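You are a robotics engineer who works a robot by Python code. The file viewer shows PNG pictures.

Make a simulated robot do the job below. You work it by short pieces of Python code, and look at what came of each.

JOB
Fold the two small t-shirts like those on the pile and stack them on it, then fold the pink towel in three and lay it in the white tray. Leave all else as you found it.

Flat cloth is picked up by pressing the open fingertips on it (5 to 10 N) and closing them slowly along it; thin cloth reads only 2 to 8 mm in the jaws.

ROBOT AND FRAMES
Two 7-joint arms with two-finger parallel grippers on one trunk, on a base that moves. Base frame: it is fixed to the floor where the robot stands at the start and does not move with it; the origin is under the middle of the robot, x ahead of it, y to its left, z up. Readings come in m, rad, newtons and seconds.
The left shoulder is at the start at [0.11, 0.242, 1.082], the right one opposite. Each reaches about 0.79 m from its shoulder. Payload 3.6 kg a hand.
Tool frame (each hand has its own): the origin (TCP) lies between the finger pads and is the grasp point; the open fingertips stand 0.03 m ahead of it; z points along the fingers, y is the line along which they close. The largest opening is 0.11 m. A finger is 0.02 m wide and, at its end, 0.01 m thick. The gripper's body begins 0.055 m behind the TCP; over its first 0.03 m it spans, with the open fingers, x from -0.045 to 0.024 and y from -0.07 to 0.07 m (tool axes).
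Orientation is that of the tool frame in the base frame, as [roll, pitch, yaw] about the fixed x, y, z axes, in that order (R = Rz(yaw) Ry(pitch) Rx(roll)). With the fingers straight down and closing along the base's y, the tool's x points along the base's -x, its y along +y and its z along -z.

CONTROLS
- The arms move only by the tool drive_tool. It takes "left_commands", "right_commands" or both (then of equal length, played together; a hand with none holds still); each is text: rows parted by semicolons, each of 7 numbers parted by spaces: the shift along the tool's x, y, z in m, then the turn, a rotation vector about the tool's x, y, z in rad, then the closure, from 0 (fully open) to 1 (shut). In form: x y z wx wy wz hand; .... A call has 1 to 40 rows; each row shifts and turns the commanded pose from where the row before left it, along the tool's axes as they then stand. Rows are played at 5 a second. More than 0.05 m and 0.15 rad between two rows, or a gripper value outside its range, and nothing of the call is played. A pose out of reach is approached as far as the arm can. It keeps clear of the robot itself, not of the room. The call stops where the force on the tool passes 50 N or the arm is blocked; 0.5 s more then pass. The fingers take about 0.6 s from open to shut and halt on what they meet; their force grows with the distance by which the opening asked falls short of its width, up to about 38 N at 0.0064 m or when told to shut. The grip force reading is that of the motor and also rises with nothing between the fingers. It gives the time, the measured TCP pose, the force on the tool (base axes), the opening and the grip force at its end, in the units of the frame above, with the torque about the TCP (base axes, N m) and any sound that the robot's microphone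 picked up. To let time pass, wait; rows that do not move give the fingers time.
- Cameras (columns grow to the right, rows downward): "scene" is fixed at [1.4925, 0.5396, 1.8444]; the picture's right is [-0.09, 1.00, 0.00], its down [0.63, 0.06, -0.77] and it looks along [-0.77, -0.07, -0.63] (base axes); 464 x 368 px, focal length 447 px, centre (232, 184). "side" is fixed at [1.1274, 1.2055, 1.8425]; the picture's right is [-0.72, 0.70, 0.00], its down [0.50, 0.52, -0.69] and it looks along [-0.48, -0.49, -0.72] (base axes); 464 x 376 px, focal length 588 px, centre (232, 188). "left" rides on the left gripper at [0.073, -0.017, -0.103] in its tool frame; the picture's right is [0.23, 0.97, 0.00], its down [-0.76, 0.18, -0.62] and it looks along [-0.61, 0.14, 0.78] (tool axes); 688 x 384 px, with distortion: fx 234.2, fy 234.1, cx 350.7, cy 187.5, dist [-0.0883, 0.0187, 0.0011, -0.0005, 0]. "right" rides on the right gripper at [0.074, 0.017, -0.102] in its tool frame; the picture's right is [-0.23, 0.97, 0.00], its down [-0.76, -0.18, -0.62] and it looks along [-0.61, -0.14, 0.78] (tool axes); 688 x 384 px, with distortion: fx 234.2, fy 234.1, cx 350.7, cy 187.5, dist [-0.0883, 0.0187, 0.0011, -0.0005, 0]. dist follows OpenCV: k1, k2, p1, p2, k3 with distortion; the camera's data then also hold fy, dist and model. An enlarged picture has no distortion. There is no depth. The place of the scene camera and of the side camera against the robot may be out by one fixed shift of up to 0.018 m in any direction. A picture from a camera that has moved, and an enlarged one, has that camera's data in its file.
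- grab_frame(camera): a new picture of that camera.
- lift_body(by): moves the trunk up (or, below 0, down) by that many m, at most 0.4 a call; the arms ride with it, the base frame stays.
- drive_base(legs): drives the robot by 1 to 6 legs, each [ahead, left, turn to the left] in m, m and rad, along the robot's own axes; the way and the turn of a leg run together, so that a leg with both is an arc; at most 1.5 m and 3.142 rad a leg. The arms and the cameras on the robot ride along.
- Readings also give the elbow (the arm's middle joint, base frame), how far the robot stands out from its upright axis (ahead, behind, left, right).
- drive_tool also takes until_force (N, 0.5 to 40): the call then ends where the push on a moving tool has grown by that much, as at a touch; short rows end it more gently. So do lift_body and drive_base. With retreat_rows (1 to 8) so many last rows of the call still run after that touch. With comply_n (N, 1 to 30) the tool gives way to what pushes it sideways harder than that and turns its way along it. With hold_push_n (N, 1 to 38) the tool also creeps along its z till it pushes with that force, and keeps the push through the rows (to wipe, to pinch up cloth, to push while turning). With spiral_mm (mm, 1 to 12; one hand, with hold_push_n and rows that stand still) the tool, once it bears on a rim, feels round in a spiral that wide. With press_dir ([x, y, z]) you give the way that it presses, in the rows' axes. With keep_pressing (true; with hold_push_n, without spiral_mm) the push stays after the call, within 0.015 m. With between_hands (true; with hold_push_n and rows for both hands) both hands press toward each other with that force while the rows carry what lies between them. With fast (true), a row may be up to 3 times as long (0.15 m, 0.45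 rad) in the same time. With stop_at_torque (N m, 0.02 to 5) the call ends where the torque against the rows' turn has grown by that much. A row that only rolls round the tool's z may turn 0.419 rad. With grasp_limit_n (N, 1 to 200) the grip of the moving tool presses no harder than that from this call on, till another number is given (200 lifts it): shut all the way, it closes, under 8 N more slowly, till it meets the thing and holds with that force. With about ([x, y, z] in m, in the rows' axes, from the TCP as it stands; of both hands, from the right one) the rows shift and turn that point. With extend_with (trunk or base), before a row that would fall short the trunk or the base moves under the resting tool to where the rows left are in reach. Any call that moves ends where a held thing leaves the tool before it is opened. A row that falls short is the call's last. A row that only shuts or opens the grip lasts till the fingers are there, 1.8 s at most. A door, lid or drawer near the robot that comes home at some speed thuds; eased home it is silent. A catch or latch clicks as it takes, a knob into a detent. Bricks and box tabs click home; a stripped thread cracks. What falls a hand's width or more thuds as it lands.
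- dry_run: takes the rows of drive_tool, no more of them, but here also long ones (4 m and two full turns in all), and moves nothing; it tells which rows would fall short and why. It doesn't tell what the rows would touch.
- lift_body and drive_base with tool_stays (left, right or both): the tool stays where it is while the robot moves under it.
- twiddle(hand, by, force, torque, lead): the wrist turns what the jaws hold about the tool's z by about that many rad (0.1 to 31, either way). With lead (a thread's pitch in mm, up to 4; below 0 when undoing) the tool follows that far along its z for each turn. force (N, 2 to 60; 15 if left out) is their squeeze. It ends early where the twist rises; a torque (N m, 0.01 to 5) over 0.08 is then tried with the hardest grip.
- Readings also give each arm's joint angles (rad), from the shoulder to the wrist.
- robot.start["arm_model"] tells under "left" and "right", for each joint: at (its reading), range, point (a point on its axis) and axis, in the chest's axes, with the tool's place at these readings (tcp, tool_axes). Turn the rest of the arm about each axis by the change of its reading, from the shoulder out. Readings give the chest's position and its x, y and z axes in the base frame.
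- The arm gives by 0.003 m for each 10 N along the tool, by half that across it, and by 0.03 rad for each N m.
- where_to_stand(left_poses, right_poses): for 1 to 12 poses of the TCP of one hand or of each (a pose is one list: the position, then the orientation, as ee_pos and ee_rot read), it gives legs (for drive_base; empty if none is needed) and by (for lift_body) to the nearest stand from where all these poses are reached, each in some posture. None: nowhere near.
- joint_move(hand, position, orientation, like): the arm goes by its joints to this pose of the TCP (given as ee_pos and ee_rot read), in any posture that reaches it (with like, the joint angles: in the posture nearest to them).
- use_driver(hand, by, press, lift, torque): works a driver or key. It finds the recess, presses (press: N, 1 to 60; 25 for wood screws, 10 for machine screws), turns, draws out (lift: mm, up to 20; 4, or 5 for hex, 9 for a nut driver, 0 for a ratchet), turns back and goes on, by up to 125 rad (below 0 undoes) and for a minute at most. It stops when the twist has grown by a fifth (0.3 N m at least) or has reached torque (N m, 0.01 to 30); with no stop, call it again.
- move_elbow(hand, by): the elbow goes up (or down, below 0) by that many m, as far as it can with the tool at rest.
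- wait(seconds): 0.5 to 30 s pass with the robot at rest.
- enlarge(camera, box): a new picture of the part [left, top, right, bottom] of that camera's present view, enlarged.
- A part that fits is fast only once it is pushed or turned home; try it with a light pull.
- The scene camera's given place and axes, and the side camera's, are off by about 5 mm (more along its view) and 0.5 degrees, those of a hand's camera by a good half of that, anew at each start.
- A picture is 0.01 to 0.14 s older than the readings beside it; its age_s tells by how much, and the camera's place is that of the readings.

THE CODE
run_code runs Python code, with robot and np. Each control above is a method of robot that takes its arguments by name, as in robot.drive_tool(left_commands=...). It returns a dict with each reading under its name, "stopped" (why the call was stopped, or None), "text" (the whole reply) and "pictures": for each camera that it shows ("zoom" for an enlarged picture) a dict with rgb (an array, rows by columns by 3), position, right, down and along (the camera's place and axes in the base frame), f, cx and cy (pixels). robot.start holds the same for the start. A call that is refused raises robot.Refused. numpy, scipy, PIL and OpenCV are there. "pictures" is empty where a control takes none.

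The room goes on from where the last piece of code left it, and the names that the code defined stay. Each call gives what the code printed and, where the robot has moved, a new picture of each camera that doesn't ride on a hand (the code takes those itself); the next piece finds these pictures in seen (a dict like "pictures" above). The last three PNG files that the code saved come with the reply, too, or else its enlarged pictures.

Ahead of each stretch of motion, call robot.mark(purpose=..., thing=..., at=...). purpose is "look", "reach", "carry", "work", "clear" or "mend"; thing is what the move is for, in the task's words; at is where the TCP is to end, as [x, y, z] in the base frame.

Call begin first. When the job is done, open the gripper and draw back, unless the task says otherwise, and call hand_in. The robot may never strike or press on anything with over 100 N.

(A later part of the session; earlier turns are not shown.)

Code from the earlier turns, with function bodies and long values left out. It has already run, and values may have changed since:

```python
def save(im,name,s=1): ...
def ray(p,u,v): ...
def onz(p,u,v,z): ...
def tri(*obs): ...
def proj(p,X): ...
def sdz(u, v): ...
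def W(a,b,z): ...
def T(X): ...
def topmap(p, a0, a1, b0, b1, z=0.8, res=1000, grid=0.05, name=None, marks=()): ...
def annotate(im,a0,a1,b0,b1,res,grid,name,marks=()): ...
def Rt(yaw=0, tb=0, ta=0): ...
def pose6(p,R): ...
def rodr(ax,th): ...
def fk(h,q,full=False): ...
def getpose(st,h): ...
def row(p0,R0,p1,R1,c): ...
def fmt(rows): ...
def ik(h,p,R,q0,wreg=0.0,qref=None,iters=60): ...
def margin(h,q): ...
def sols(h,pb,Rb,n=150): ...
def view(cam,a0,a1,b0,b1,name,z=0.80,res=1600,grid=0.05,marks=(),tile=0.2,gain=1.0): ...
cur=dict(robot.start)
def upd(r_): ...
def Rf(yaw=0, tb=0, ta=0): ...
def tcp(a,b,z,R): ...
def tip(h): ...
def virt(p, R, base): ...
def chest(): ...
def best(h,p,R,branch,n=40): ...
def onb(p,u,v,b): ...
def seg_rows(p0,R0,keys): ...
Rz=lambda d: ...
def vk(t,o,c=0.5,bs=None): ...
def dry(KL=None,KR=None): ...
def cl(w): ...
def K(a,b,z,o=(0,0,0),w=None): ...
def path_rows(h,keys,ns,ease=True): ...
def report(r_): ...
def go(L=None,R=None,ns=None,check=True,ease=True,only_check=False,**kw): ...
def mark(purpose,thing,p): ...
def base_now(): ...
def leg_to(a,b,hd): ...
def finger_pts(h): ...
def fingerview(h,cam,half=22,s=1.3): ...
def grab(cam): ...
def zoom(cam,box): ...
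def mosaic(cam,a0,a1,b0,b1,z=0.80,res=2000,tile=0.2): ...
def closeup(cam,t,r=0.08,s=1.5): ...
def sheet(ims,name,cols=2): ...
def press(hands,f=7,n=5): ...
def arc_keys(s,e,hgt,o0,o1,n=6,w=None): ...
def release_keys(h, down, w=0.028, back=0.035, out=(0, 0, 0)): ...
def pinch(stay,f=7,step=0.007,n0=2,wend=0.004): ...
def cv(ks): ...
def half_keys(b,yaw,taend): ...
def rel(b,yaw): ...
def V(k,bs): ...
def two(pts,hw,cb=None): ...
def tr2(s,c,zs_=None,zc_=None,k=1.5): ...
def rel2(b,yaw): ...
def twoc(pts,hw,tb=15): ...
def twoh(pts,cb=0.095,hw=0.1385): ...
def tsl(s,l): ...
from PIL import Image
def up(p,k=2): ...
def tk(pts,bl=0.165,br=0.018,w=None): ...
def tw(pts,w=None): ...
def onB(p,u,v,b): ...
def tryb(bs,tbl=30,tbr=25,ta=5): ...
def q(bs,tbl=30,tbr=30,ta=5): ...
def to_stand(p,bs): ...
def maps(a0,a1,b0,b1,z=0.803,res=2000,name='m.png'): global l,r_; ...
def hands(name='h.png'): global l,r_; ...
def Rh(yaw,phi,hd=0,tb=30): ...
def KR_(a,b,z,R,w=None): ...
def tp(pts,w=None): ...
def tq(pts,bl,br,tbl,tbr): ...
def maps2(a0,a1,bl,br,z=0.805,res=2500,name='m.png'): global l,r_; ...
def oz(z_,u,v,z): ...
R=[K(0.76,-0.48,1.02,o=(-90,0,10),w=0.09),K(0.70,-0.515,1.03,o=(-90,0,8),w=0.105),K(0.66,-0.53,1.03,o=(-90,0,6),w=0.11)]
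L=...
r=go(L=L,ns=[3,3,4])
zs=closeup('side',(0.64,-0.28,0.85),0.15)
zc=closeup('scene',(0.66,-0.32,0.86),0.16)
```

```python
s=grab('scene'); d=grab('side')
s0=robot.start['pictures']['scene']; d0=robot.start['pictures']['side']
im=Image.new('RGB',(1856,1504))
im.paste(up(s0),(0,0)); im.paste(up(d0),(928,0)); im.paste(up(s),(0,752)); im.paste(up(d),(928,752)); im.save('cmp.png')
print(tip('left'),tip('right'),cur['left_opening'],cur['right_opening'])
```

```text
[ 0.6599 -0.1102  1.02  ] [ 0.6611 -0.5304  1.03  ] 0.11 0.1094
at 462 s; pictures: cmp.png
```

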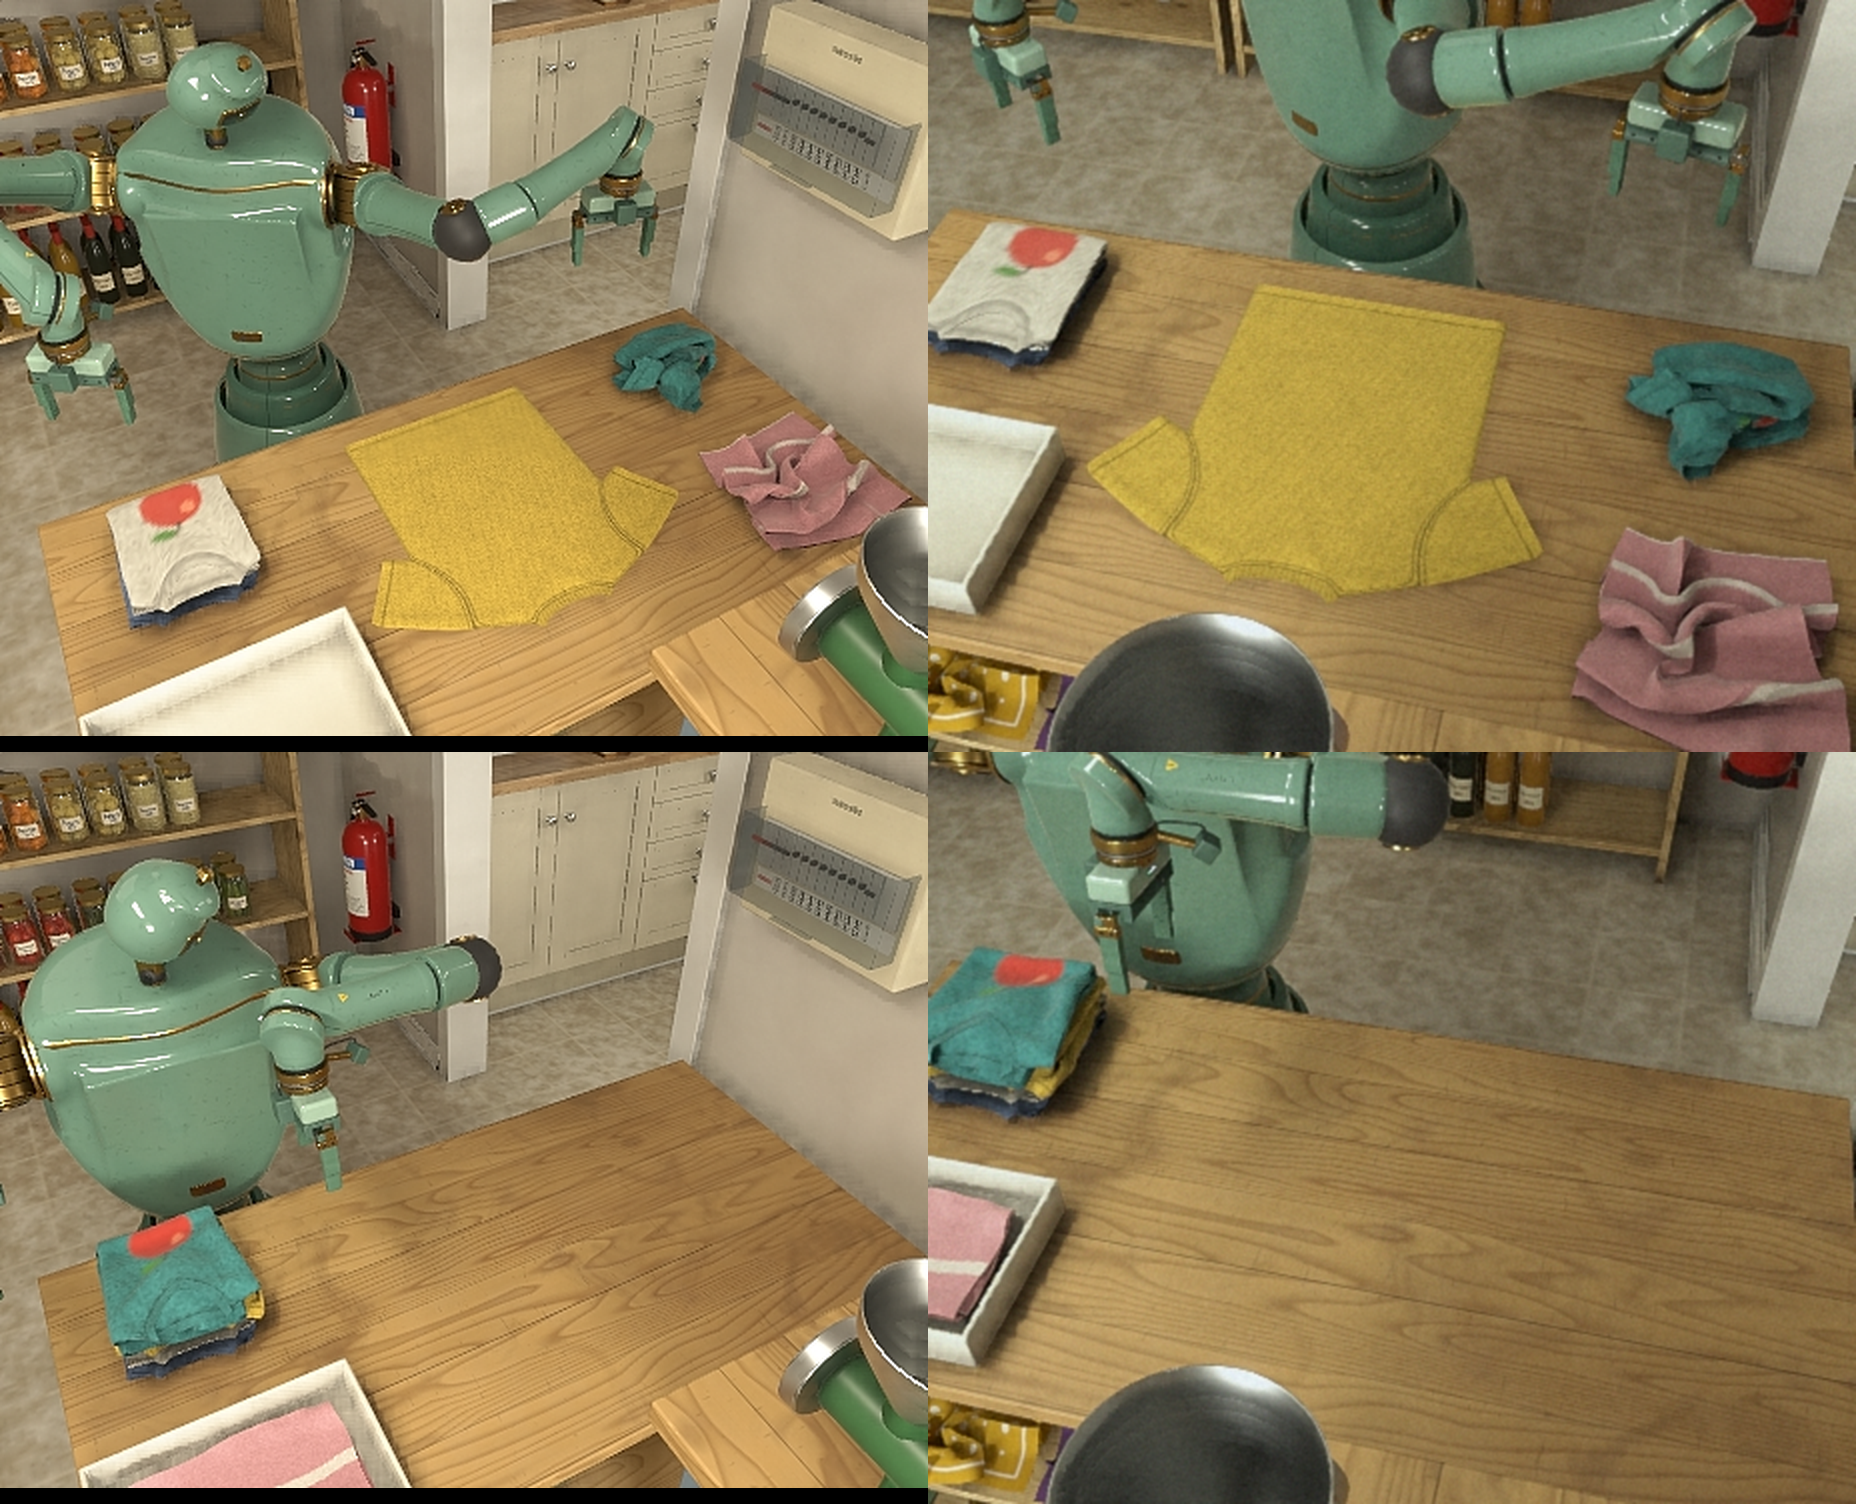

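Request:
hand_in()

```text
Handed in.
```

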